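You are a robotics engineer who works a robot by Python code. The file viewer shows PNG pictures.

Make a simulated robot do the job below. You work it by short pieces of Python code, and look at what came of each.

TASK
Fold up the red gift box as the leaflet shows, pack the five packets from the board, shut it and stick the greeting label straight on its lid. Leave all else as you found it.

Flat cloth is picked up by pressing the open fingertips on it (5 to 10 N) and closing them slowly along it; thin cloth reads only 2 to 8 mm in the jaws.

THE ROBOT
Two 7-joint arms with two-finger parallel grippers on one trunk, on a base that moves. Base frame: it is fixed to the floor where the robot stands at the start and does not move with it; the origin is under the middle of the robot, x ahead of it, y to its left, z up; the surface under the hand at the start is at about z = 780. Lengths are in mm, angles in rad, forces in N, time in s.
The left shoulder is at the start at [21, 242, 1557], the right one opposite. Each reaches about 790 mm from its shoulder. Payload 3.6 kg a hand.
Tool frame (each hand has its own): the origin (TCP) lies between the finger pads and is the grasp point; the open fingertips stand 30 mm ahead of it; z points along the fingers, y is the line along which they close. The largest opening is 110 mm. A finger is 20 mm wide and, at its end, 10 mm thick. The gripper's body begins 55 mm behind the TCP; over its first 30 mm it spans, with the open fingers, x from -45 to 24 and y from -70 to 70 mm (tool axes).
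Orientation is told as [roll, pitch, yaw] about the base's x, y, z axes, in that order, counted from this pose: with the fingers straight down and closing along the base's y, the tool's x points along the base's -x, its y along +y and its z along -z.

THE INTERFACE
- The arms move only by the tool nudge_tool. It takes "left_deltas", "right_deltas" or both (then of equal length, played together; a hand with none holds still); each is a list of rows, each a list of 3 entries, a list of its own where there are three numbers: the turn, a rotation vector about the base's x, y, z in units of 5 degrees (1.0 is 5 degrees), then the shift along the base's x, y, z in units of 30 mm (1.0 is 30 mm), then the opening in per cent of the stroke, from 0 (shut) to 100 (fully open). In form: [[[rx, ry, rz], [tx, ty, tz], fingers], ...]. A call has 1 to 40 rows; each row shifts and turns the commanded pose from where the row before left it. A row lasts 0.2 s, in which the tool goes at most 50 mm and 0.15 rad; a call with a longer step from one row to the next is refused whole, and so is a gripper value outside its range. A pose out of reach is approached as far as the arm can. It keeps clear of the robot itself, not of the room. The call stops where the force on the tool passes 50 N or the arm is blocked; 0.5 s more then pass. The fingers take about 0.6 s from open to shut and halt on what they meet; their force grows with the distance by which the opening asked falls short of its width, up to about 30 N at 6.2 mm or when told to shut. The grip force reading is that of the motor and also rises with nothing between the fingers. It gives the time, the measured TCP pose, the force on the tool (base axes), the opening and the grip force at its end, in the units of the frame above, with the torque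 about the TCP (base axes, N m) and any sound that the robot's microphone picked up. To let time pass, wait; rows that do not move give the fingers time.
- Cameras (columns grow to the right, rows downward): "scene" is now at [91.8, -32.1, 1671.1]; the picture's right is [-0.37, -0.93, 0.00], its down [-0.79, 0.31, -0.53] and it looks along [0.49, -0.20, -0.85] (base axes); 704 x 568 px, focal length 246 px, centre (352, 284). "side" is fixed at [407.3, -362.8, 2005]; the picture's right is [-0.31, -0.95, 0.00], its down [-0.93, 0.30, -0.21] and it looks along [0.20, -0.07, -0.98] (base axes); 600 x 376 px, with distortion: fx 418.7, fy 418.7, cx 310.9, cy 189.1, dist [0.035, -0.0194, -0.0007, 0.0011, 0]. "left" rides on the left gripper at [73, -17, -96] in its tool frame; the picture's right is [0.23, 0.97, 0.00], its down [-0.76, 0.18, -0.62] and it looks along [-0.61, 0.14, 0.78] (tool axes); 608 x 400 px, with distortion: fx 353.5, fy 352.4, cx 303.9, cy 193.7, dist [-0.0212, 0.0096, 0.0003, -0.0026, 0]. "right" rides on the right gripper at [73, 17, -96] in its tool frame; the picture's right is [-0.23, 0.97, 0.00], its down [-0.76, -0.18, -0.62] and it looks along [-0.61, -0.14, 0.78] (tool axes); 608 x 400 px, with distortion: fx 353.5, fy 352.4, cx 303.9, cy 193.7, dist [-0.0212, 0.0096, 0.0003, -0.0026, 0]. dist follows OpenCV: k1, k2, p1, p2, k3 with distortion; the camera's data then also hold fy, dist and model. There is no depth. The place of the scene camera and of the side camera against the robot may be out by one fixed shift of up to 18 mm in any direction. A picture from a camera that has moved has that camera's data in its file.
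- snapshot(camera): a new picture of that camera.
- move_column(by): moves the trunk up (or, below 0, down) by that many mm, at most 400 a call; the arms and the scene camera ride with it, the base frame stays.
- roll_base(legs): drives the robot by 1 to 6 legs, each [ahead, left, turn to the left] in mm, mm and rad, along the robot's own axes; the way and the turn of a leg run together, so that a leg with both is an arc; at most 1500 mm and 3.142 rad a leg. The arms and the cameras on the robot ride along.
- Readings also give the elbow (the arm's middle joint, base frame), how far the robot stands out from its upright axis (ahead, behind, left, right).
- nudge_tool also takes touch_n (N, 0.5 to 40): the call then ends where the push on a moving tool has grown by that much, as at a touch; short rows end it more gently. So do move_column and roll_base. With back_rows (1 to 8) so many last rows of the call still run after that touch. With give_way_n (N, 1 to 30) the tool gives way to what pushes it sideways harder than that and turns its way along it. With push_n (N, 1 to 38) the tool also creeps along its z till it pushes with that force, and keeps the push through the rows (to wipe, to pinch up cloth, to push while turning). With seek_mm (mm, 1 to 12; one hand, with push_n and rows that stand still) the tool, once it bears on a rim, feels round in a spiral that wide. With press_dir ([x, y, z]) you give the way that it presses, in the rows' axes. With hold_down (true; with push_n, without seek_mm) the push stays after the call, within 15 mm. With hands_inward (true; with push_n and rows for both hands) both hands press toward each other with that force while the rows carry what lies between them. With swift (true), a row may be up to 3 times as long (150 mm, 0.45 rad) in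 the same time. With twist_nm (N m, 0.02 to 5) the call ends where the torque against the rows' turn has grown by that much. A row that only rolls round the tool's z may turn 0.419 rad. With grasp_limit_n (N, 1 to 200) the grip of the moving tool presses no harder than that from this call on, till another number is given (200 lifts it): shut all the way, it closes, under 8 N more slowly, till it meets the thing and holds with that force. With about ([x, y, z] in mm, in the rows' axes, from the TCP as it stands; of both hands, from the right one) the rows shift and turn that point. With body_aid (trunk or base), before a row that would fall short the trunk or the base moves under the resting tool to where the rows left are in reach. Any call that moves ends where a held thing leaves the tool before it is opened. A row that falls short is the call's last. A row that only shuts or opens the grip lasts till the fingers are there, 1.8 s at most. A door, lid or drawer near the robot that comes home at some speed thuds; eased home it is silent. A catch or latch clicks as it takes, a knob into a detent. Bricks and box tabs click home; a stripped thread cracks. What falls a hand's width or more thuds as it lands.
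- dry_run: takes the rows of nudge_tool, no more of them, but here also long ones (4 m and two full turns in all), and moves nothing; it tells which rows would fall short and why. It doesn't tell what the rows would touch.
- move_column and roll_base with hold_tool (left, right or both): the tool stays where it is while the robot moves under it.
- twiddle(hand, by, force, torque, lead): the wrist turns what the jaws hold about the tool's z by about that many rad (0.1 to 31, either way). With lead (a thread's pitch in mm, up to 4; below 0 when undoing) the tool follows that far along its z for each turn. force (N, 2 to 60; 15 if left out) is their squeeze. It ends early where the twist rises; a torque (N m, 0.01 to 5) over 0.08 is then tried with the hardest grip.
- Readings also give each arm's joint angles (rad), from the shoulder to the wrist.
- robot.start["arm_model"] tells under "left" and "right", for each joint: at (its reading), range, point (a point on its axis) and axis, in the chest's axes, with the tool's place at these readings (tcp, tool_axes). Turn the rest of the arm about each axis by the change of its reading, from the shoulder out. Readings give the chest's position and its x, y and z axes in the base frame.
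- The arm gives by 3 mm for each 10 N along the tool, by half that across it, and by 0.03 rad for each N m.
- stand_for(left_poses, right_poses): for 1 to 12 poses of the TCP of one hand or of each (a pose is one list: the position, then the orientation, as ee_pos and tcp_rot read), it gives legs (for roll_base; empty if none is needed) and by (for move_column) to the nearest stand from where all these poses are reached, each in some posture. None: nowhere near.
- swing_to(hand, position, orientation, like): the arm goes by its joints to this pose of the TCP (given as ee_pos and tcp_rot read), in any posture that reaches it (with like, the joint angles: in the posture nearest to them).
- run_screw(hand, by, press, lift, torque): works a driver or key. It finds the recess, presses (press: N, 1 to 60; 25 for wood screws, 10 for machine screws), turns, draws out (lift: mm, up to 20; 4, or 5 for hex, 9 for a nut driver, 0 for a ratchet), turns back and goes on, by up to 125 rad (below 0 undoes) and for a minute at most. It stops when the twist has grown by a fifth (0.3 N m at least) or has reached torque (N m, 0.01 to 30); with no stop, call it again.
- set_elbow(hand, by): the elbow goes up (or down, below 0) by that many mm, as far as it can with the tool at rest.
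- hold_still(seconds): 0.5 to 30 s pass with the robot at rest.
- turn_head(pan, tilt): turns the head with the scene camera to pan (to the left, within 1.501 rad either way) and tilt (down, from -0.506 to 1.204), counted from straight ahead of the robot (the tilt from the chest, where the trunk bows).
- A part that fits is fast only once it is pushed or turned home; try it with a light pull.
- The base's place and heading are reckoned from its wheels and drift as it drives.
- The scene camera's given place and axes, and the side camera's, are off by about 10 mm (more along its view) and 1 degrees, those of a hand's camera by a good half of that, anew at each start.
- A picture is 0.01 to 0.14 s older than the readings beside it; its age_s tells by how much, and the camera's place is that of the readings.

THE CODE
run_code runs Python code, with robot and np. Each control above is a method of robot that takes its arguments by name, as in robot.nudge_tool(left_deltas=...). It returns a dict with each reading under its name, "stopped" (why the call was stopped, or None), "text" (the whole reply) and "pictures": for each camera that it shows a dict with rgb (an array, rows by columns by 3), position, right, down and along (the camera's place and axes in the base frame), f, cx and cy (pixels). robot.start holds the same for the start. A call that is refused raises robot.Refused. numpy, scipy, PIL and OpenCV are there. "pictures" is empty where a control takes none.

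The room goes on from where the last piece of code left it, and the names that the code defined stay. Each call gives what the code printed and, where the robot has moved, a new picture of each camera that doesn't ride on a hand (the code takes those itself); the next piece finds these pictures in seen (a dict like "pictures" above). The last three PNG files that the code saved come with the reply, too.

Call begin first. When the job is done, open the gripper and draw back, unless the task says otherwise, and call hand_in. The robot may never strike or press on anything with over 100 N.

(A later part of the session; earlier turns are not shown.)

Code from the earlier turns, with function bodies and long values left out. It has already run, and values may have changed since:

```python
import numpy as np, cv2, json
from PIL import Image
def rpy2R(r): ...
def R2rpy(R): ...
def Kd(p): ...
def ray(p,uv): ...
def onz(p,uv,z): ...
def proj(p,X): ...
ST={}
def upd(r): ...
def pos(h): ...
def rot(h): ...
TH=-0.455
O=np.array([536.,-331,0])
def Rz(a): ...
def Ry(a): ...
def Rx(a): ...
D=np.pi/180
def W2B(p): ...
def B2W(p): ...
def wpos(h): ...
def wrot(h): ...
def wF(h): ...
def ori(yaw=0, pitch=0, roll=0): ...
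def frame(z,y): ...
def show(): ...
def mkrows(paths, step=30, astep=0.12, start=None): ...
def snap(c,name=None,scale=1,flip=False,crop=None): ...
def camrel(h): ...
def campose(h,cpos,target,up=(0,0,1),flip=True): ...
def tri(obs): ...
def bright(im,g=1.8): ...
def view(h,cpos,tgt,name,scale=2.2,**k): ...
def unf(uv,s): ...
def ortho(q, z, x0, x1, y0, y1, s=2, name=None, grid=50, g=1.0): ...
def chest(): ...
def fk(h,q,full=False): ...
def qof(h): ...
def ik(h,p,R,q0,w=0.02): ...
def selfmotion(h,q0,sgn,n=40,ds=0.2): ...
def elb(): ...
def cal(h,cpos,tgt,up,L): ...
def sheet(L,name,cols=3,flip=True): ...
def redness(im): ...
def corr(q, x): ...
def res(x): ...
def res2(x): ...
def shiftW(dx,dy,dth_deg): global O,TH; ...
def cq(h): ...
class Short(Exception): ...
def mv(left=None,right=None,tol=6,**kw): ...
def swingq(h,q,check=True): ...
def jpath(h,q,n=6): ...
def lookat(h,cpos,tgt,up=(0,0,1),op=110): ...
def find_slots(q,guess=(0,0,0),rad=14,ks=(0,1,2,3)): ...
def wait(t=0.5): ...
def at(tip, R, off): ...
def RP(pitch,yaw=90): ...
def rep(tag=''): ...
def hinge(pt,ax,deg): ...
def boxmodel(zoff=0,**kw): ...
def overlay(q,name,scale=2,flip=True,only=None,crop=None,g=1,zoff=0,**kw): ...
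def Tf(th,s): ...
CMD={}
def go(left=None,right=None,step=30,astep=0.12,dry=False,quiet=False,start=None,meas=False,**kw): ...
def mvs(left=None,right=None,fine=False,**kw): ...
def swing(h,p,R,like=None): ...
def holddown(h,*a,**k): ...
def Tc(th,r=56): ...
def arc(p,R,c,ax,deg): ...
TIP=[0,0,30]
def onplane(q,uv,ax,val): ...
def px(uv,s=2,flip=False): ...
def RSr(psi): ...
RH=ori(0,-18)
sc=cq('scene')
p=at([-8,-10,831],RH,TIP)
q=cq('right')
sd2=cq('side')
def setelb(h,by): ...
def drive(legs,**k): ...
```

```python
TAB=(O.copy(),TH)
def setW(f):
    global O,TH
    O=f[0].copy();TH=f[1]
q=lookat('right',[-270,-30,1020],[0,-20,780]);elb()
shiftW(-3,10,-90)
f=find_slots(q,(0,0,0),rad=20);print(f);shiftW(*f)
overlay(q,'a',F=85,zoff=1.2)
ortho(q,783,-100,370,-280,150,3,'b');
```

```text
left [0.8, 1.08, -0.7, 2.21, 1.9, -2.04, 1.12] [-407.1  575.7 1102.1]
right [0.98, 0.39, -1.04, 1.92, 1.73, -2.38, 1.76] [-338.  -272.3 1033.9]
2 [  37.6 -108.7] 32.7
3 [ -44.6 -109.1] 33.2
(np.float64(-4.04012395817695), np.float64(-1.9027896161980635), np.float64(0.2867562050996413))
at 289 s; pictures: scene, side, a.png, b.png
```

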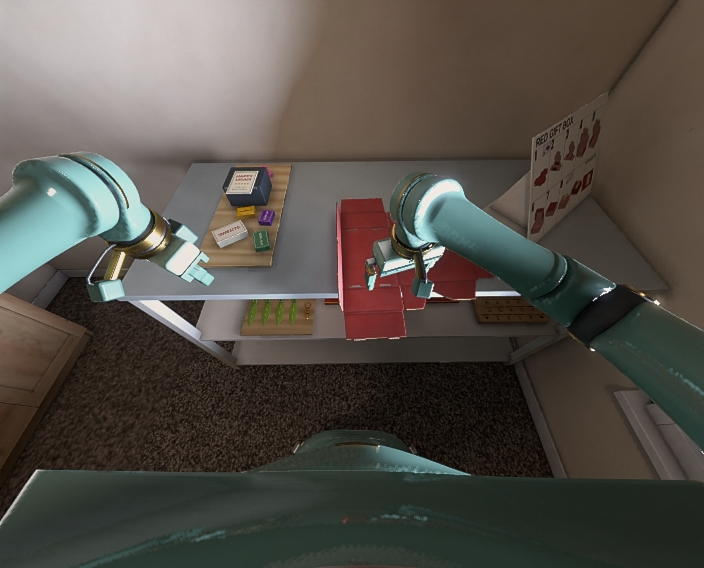

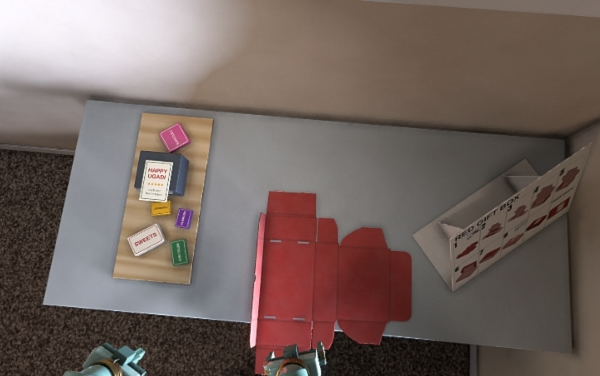

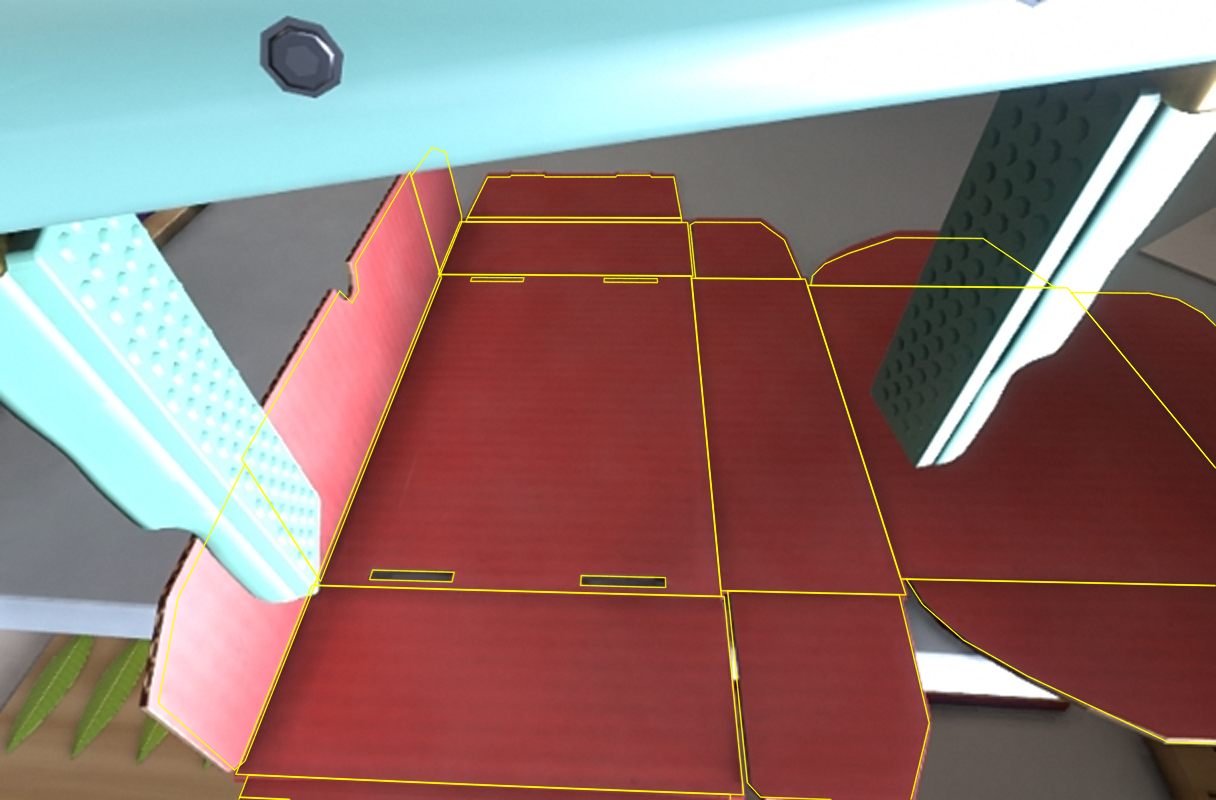

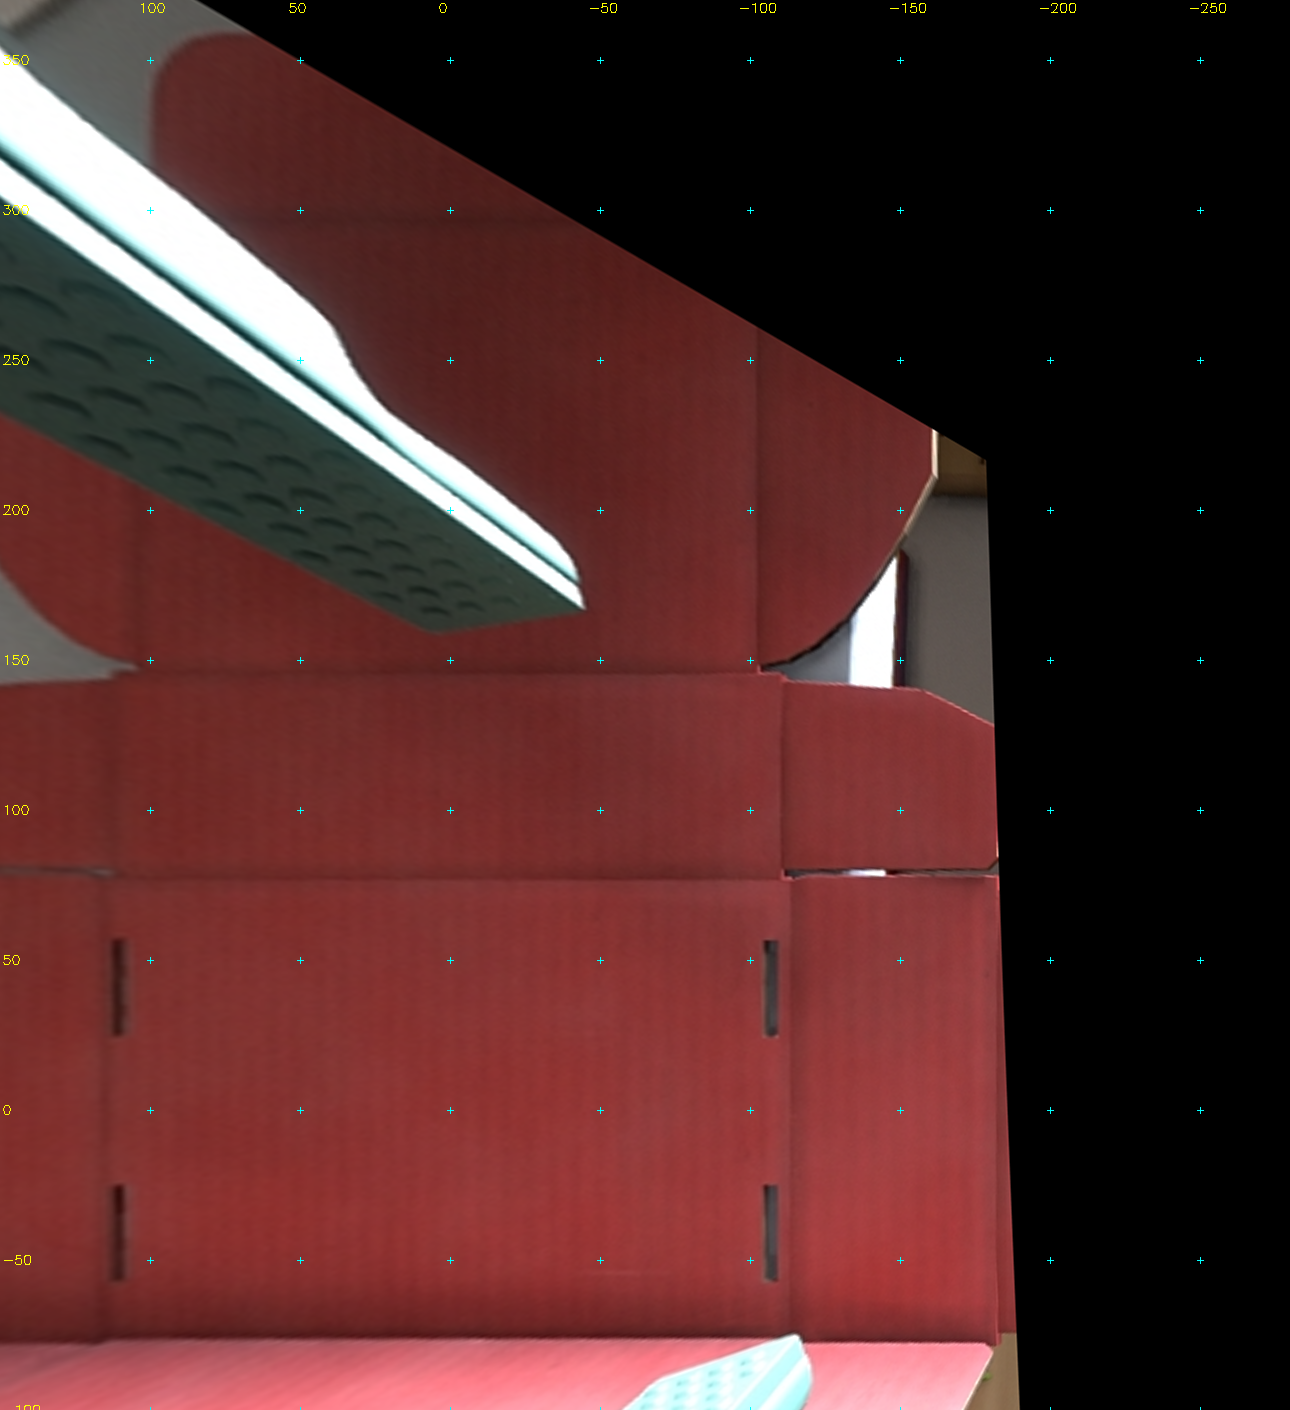

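```python
be=40*D;dE=np.array([-np.sin(be),np.cos(be),0]);RE=frame(dE,[0,0,1]);print(RE)
pE=at([103,-146,782],RE,TIP)
CB=[77,0,782]
q0=qof('right')
for t in(90,45,0,30,60,90,110,130):
    p,R=arc(pE,RE,CB,[0,-1,0],t)
    q0,e1,e2=ik('right',p,R,q0);print(t,q0.round(2).tolist(),round(e1,1),round(e2,3),fk('right',q0,True)[2][3],fk('right',q0,True)[2][5])
print(B2W(ST['chest position']))
p45,R45=arc(pE,RE,CB,[0,-1,0],45)
pre=[(np.array([170,-240,900]),R45,32),(pE-75*dE+[0,0,50],RE,32),(pE-65*dE,RE,32)]
go(right=pre,dry=True);
```

```text
[[-0.8  0.  -0.6]
 [-0.6  0.   0.8]
 [ 0.   1.   0. ]]
90 [0.81, 0.63, -1.52, 1.97, 0.3, -1.54, 1.97] 0.0 0.001 [ 345.5 -402.2 1011.8] [  76.8 -314.4  949.6]
45 [0.45, 0.85, -1.13, 1.86, -0.26, -0.45, 2.23] 0.0 0.002 [ 396.2 -492.7 1008.3] [ 195.2 -314.5  900.7]
0 [0.18, 0.57, -0.71, 1.33, -0.14, 0.67, 1.83] 0.0 0.001 [ 329.5 -536.8  947.1] [ 244.4 -314.6  782.3]
30 [0.2, 0.73, -0.79, 1.72, -0.1, -0.03, 1.86] 0.0 0.001 [ 370.8 -537.4  975. ] [ 222.  -314.5  865.6]
60 [0.33, 0.73, -0.94, 1.95, 0.12, -0.77, 1.7] 0.0 0.001 [ 369.8 -507.7  979.5] [ 160.7 -314.6  926.9]
90 [0.38, 0.51, -1.0, 1.97, 0.15, -1.43, 1.51] 0.0 0.0 [ 311.2 -484.8  947.7] [  77.  -314.6  949.4]
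110 [0.4, 0.34, -1.06, 1.86, 0.06, -1.73, 1.41] 0.0 0.0 [ 262.1 -472.7  931.9] [  19.7 -314.6  939.3]
130 [0.43, 0.2, -1.14, 1.66, -0.06, -1.94, 1.33] 0.0 0.0 [ 218.3 -461.4  925.9] [ -30.6 -314.5  910.2]
[ -67.  -569.9 1220.4]
19 every row is in reach
at 289 s; pictures: scene, side
```

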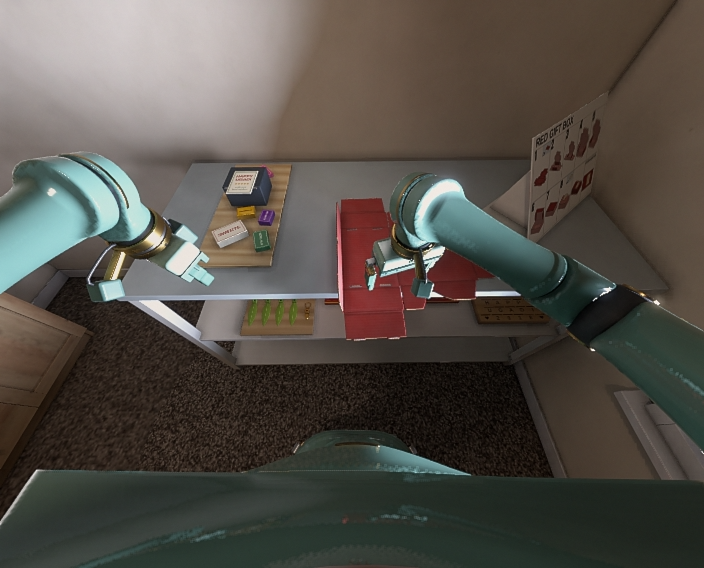

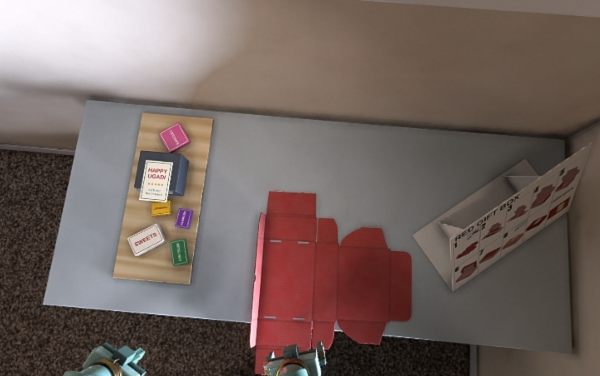

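```python
mvs(right=pre,fine=True,touch_n=8);elb()
q=cq('right');overlay(q,'a',F=84,zoff=0,flip=False)
pa=[(pE,RE)]+[arc(pE+[0,0,0],RE,CB,[0,-1,0],t) for t in range(10,131,10)]
go(right=pa,dry=True,astep=.1);
```

```text
l [-330.  -190.1  981.9] rpy [-0.1 -9.9 59.6] F [ 0.3 -0.2  0.1] M [0.02, -0.01, 0.0] op 0.1 gf 22.8
r [ 164.  -217.5  784.2] rpy [90.1  0.3 39.9] F [ 0.2 -0.5 -1.2] M [-0.01, 0.01, 0.0] op 32.2 gf 0.1
stopped None t 301.9
left [0.8, 1.08, -0.7, 2.21, 1.9, -2.04, 1.12] [-563.7 -399.4 1102.1]
right [0.27, 0.83, -1.1, 1.43, 0.4, 0.86, 1.39] [ 388.8 -532.4  993.7]
29 every row is in reach
at 302 s; pictures: scene, side, a.png
```

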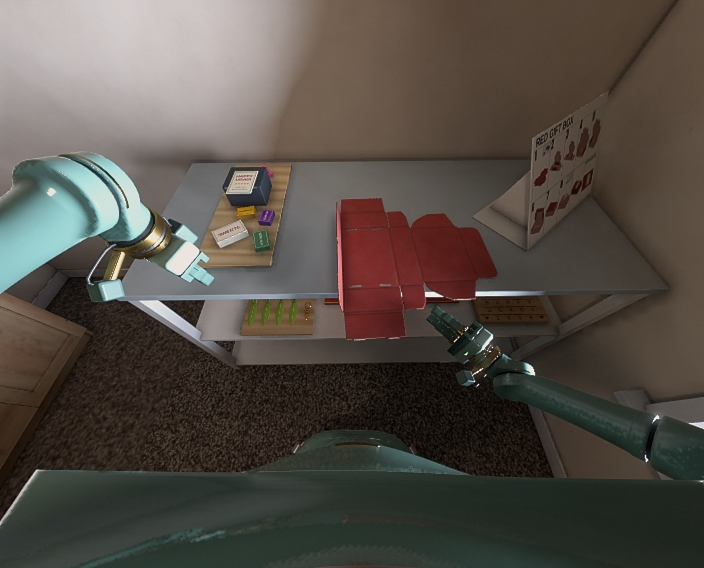

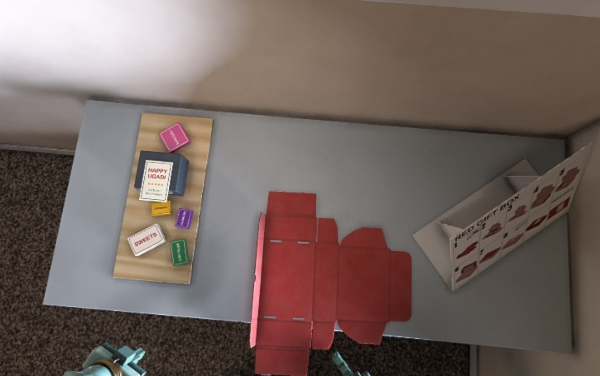

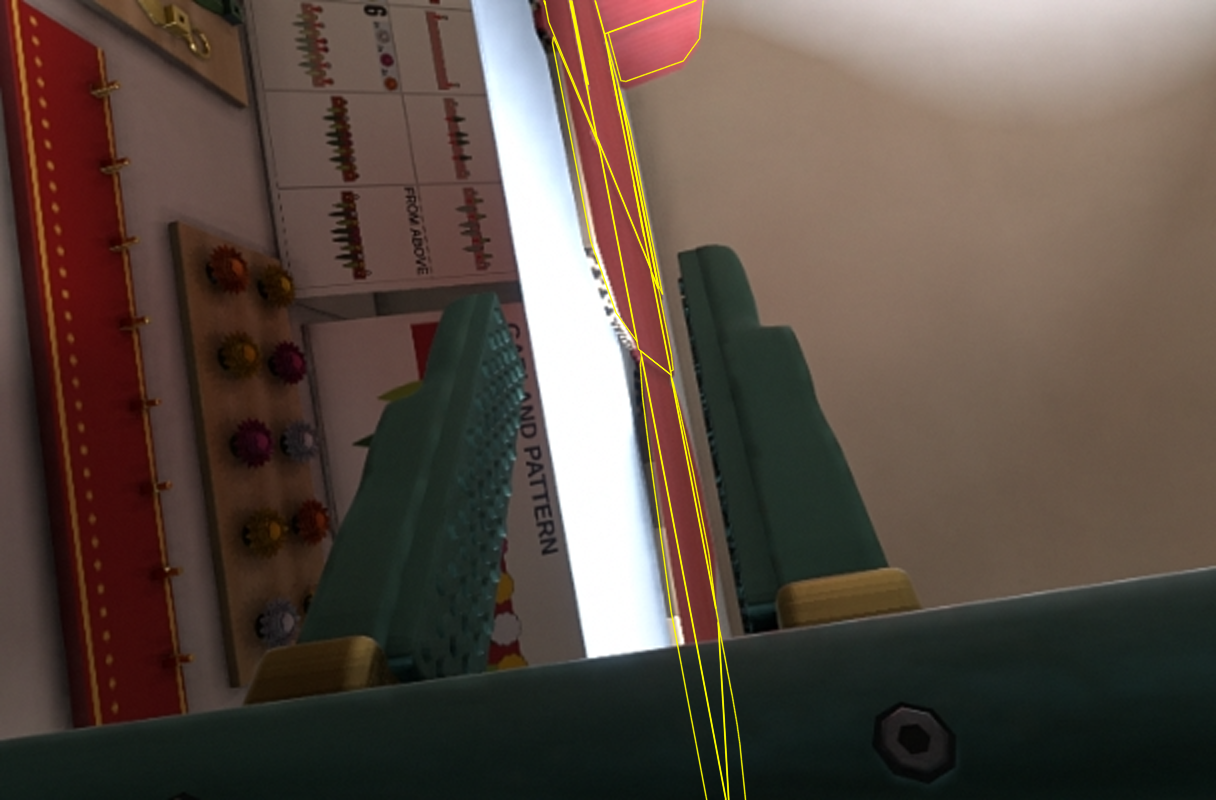

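```python
mvs(right=[(pE+[0,0,0.5],RE,32)],step=6,touch_n=5,quiet=True);rep()
mv(right=[(None,None,0)]*4,quiet=True);wait(.6);show()
def backarc(t,dz=2): 
    p,R=arc(pE,RE,CB,[0,-1,0],t);return (p+[0,0,dz],R)
for ts in((5,10,15,20),(25,30,35),(40,45,50)):
    mvs(right=[backarc(t) for t in ts],astep=.05,quiet=True);rep(ts[-1]);print(ST['right_moment'],qof('right').round(2).tolist())
q=cq('right');overlay(q,'a',F=84,B=50,flip=False);
```

```text
L [-330.  -190.1  981.9] [-0.6 -0.3 -0.2] R [ 123.1 -168.4  781.3] [-0.4  0.5  0.2] None
l [-329.9 -190.1  981.9] rpy [ -0.1 -10.   59.6] F [-0.9  0.5  0.7] M [-0.03, 0.03, -0.01] op 0.1 gf 22.9
r [ 122.6 -168.1  780.7] rpy [90.3  0.  39.9] F [0.9 0.4 1.3] M [-0.07, -0.05, -0.05] op 2.2 gf 30.1
stopped None t 307.3
20 L [-330.  -190.1  981.9] [ 0.3  0.  -0.3] R [ 121.  -167.6  801.6] [0.2 0.2 1.7] None
[0.27, -0.22, -0.09] [0.28, 0.76, -0.92, 1.61, 0.56, 0.25, 1.25]
35 L [-329.9 -190.1  981.9] [-1.2  0.7 -0.2] R [ 115.3 -166.2  809.2] [0.2 0.1 1.2] None
[0.3, -0.19, 0.02] [0.16, 0.7, -0.7, 1.77, 0.55, -0.17, 1.18]
50 L [-329.9 -190.1  981.9] [-0.1  0.6  0.2] R [ 106.2 -167.1  818.5] [ 0.8 -0.3  1.2] None
[0.27, -0.11, 0.03] [0.08, 0.57, -0.56, 1.89, 0.46, -0.56, 1.14]
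at 315 s; pictures: scene, side, a.png
```

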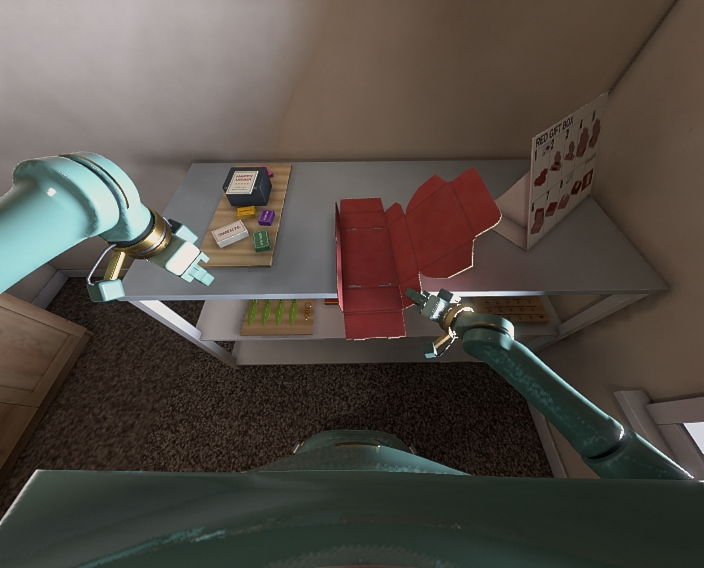

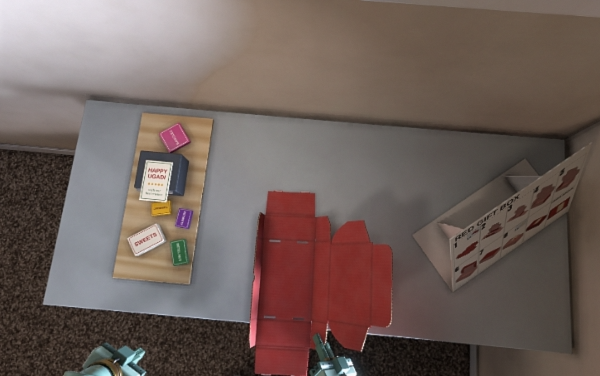

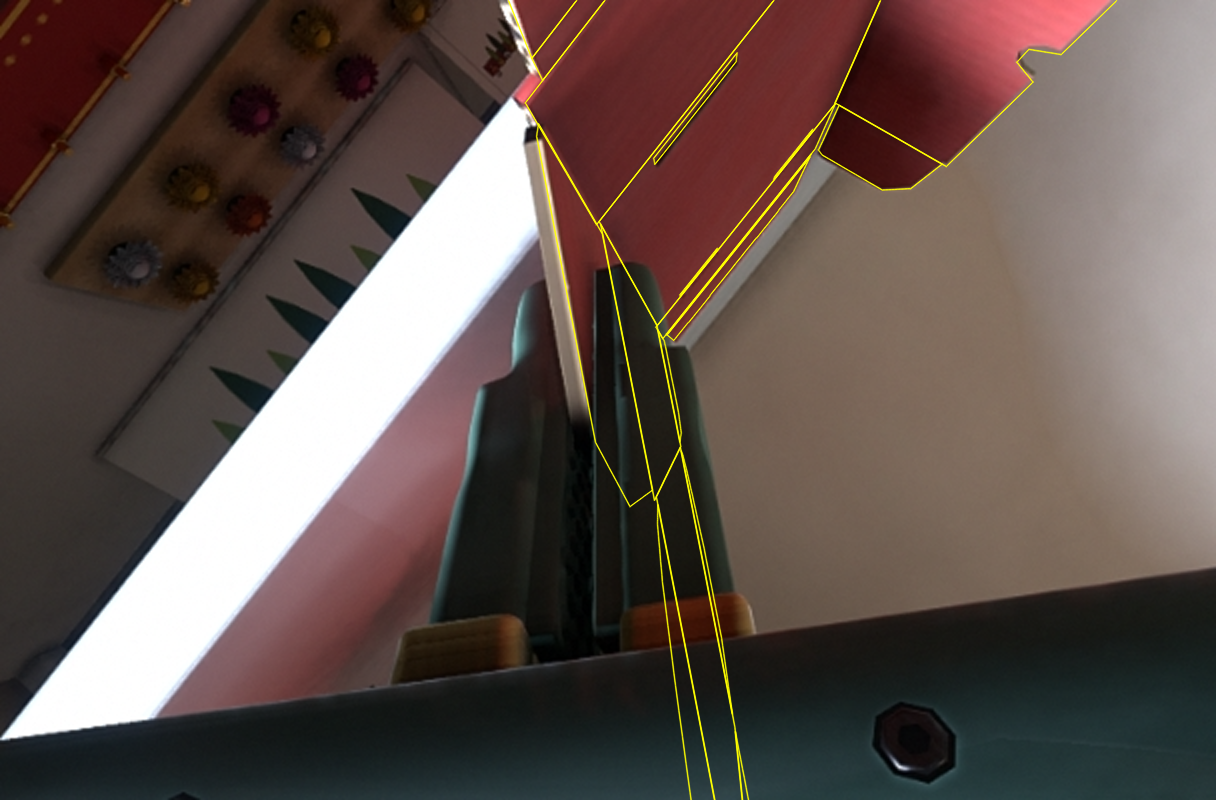

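```python
def wM(h): return Rz(-TH)@np.array(ST[h+'_moment'])
def crease_m(h,c,ax): return float((wM(h)+np.cross((wpos(h)-np.array(c))/1000,wF(h)))@np.array(ax))
for ts in((55,60,65,70,75,80),(85,90,95,100),(105,110,115),(120,124,127)):
    mvs(right=[backarc(t) for t in ts],astep=.05,quiet=True);wait(1);rep(ts[-1]);print(round(crease_m('right',CB,[0,-1,0]),3),qof('right').round(2).tolist())
q=cq('right');overlay(q,'a',F=84,B=127,flip=False);
for ts in((120,112,105,100),(95,90)):
    mvs(right=[backarc(t) for t in ts],astep=.06,quiet=True);wait(1.5);rep(ts[-1]);print(round(crease_m('right',CB,[0,-1,0]),3),qof('right').round(2).tolist())
```

```text
80 L [-330.  -190.1  981.9] [0.4 0.9 0.6] R [  84.6 -167.8  828.4] [-0.1 -0.   0.7] None
-0.176 [0.11, 0.35, -0.6, 1.99, 0.16, -1.16, 1.12]
100 L [-330.1 -190.1  981.9] [ 0.3 -0.4  1. ] R [  69.6 -167.4  828.2] [-0.4  0.1  0.3] None
-0.151 [0.16, 0.23, -0.71, 1.93, -0.05, -1.43, 1.08]
115 L [-330.1 -190.1  981.9] [-0.1  0.1  0.5] R [  59.4 -168.   825.4] [-0.1 -0.6  0.2] None
-0.104 [0.18, 0.14, -0.78, 1.83, -0.22, -1.57, 1.04]
127 L [-330.2 -190.1  981.9] [ 0.3 -0.1 -0.2] R [  50.7 -166.5  818.7] [ 0.2 -0.5  0.5] None
-0.189 [0.23, 0.1, -0.86, 1.7, -0.34, -1.67, 1.04]
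100 L [-330.2 -190.1  981.8] [-0.2 -0.2 -0.2] R [  69.6 -167.9  828.6] [-1.2  0.9  2.5] None
-0.008 [0.15, 0.24, -0.71, 1.93, -0.06, -1.42, 1.08]
90 L [-330.1 -190.   981.8] [ 0.7  0.7 -0.3] R [  79.1 -166.8  828.5] [-0.4 -0.8 -0.5] None
0.03 [0.13, 0.3, -0.65, 1.98, 0.06, -1.3, 1.1]
at 337 s; pictures: scene, side, a.png
```

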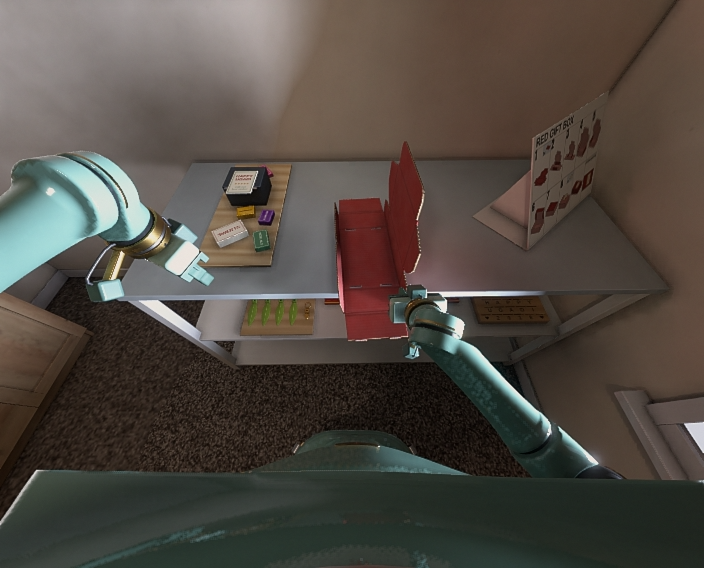

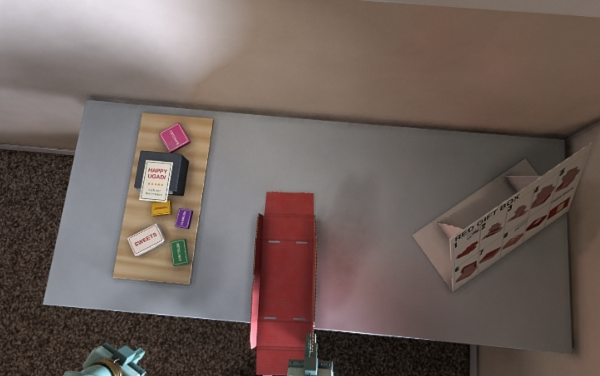

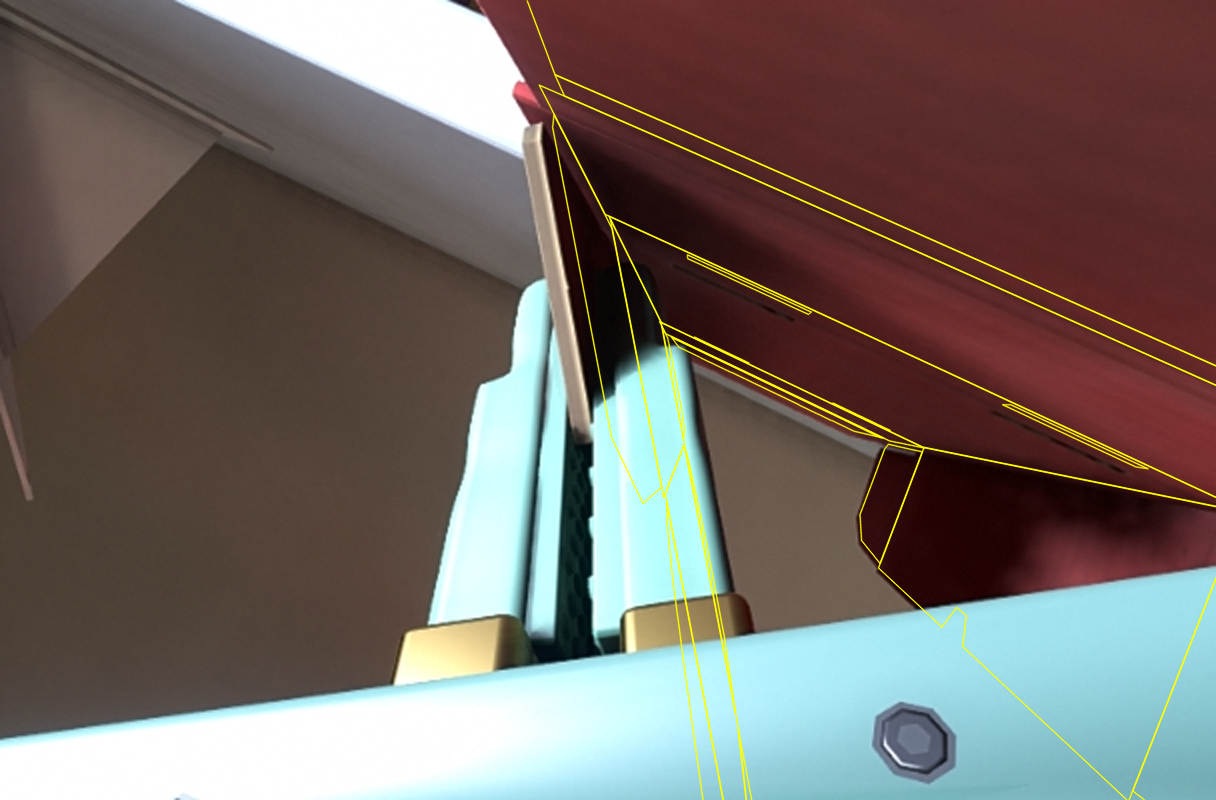

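```python
p,R=backarc(90,0.5);mvs(right=[(p,R)],quiet=True)
mv(right=[(None,None,34)]*4,quiet=True)
mvs(right=[(p-75*R[:,2],R,34)],step=12,quiet=True)
mvs(right=[(p-120*R[:,2]+[-70,0,0],R,110)],quiet=True);elb()
q=cq('right');overlay(q,'a',F=84,B=92);
```

```text
["right hand out of reach, approached as far as the arm can: row 3 (row 3: the arm would meet the robot's body; short by 14.0 mm and 0.0 rad)"]
l [-329.8 -190.   981.9] rpy [-0.1 -9.9 59.6] F [-0.1  0.3  0.4] M [-0.01, -0.03, -0.03] op 0.1 gf 23.2
r [  18.9 -253.2  899.4] rpy [  0.6 -50.   89.7] F [-0.4  1.2  0.2] M [0.0, -0.01, -0.01] op 109.8 gf 0.1
stopped None t 342.7
left [0.8, 1.08, -0.7, 2.21, 1.9, -2.05, 1.12] [-563.7 -399.4 1102.1]
right [-0.04, 0.14, -0.78, 2.3, -0.06, -1.65, 1.12] [ 195.2 -599.7  908.5]
Traceback (most recent call last):
  File "code61", line 5, in <module>
    mvs(right=[(p-120*R[:,2]+[-70,0,0],R,110)],quiet=True);elb()
    ~~~^^^^^^^^^^^^^^^^^^^^^^^^^^^^^^^^^^^^^^^^^^^^^^^^^^^
  File "code41", line 27, in mvs
    r=mv(left=left,right=right,quiet=True,**kw)
  File "code28", line 8, in mv
    if bad: show();elb();raise Short(str(bad))
                         ^^^^^^^^^^^^^^^^^^^^^
Short: ["right hand out of reach, approached as far as the arm can: row 3 (row 3: the arm would meet the robot's body; short by 14.0 mm and 0.0 rad)"]
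at 343 s; pictures: scene, side
```

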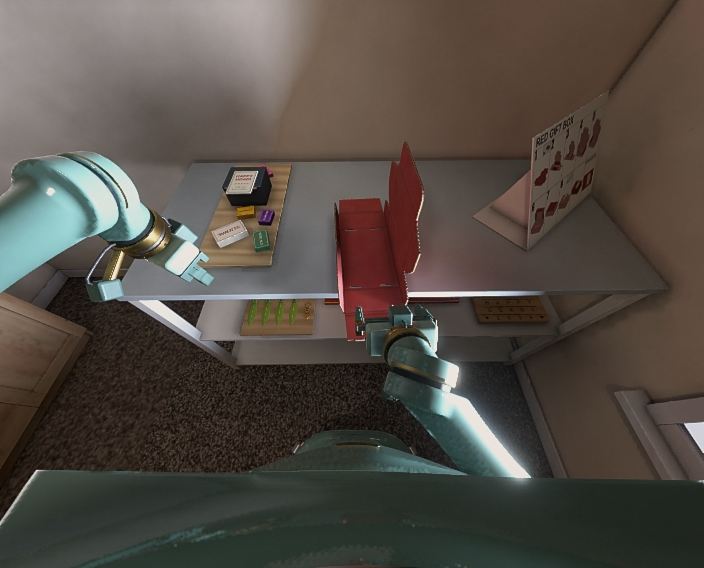

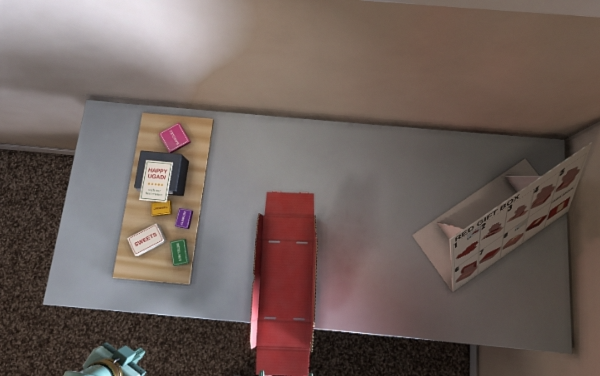

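```python
mvs(right=[([20,-225,915],None)],quiet=True)
setelb('right',130)
mvs(right=[([0,-215,920],R,110)],quiet=True);elb()
q=cq('right');overlay(q,'a',F=84,B=92);
```

```text
left [0.8, 1.08, -0.7, 2.21, 1.9, -2.04, 1.12] [-563.7 -399.4 1102.1]
right [0.99, 0.5, -1.64, 2.27, 0.69, -2.13, 2.32] [ 314.3 -355.8 1030.4]
left [0.8, 1.08, -0.7, 2.21, 1.9, -2.05, 1.12] [-564.3 -398.8 1104.9]
right [0.99, 0.41, -1.61, 2.21, 0.75, -2.18, 2.33] [ 291.2 -345.1 1023.1]
at 347 s; pictures: scene, side, a.png
```

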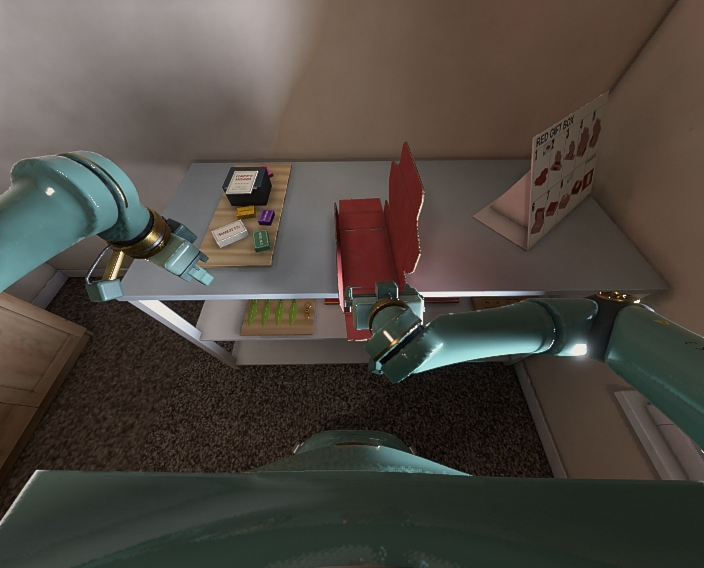

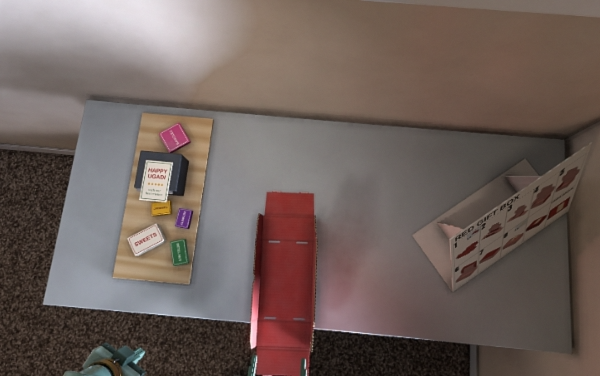

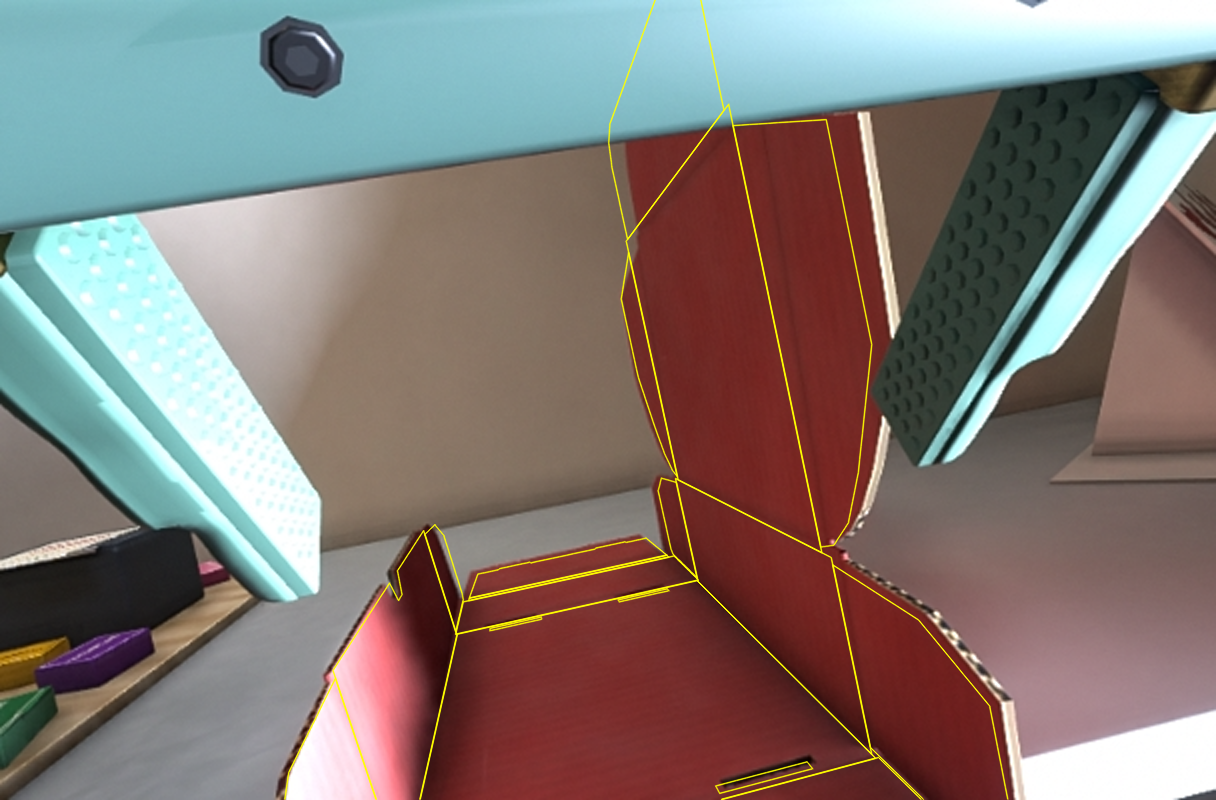

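```python
p90,R90=backarc(90,0)
CF=[-76.5,0,782]
def frontarc(t,dz=0):
    p,R=arc(p90+[-153.5,0,0],R90,CF,[0,1,0],t-90);return (p+[0,0,dz],R)
p,R=frontarc(84)
go(right=[(p-60*R[:,2],R,34),(p,R)],dry=True)
mvs(right=[(p-60*R[:,2],R,34)],fine=True,quiet=True)
mvs(right=[(p,R,34)],step=8,touch_n=4,quiet=True);rep();elb()
q=cq('right');overlay(q,'a',F=84,B=90);
```

```text
6 every row is in reach
 L [-330.1 -190.   981.8] [-0.2 -0.7  0.7] R [ -81.5 -169.7  827.3] [ 0.5  0.5 -0.1] None
left [0.8, 1.08, -0.7, 2.21, 1.9, -2.04, 1.12] [-562.  -400.4 1105.1]
right [1.0, 0.08, -1.76, 1.62, 0.61, -1.9, 2.26] [ 188.3 -326.8 1013.8]
at 353 s; pictures: scene, side, a.png
```

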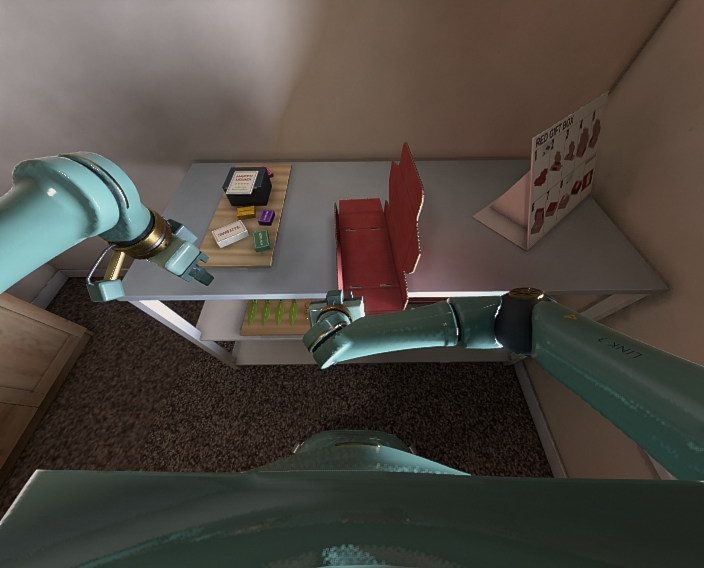

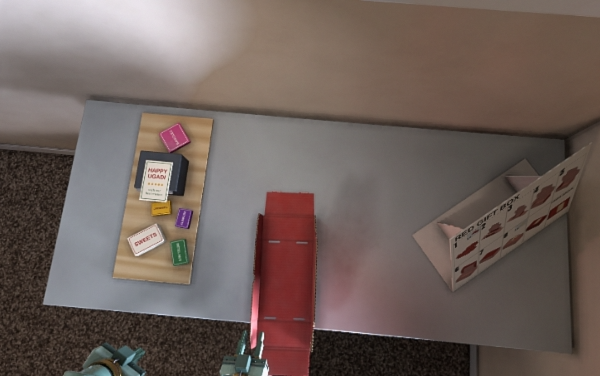

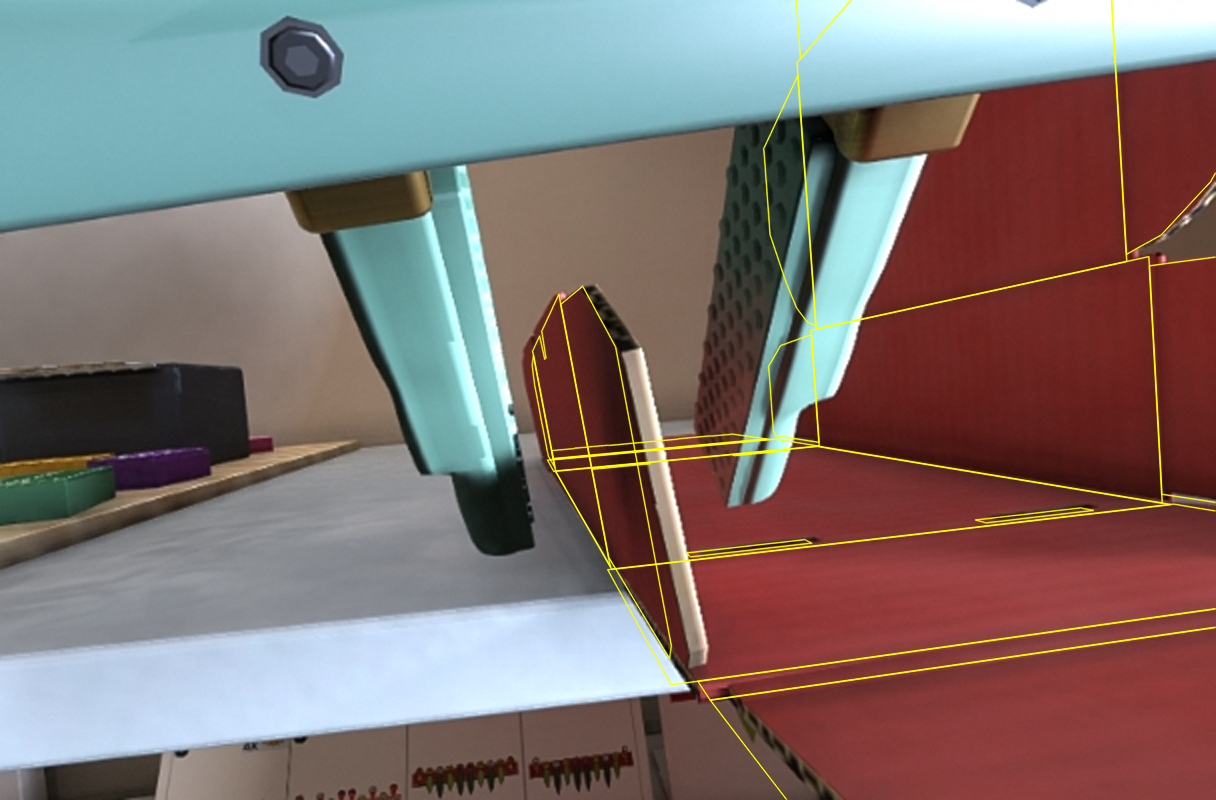

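```python
mv(right=[(None,None,0)]*4,quiet=True);wait(.5);rep()
for ts in((90,95,100,105,110),(115,120,124,128)):
    mvs(right=[frontarc(t,1.5) for t in ts],astep=.05,quiet=True);wait(1);rep(ts[-1]);print(round(crease_m('right',CF,[0,1,0]),3),qof('right').round(2).tolist())
mvs(right=[frontarc(t,1.5) for t in (120,110,100,91)]+[frontarc(91,0)],astep=.06,quiet=True);wait(1);rep();print(round(crease_m('right',CF,[0,1,0]),3))
mv(right=[(None,None,34)]*4,quiet=True)
p,R=frontarc(91)
mvs(right=[(p-55*R[:,2],R,34)],step=12,quiet=True)
mvs(right=[([0,-215,920],R90,110)],quiet=True);elb()
q=cq('right');overlay(q,'a',F=90,B=90);
```

```text
L [-330.1 -190.   981.8] [ 0.3 -0.1  0.5] R [ -81.6 -169.3  826.9] [ 0.4 -0.1  0.6] None
110 L [-330.  -190.   981.8] [-0.2  0.8  1. ] R [ -61.6 -169.3  826. ] [ 0.9 -0.1  1.3] None
-0.09 [1.03, 0.3, -1.81, 1.79, 0.31, -1.46, 2.46]
128 L [-330.1 -190.   981.8] [-1.  -0.7 -0.7] R [ -47.2 -171.3  819.7] [-0.4  1.2  1. ] None
-0.191 [0.92, 0.44, -1.73, 1.8, -0.04, -1.1, 2.59]
 L [-330.1 -190.   981.8] [-0.5  0.5 -0.1] R [ -75.2 -169.5  827.6] [ 0.3 -0.5 -0.2] None
-0.034
left [0.8, 1.08, -0.7, 2.21, 1.9, -2.04, 1.12] [-562.  -400.4 1105.1]
right [0.91, 0.42, -1.54, 2.22, 0.7, -2.18, 2.24] [ 288.3 -359.4 1013. ]
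at 372 s; pictures: scene, side, a.png
```

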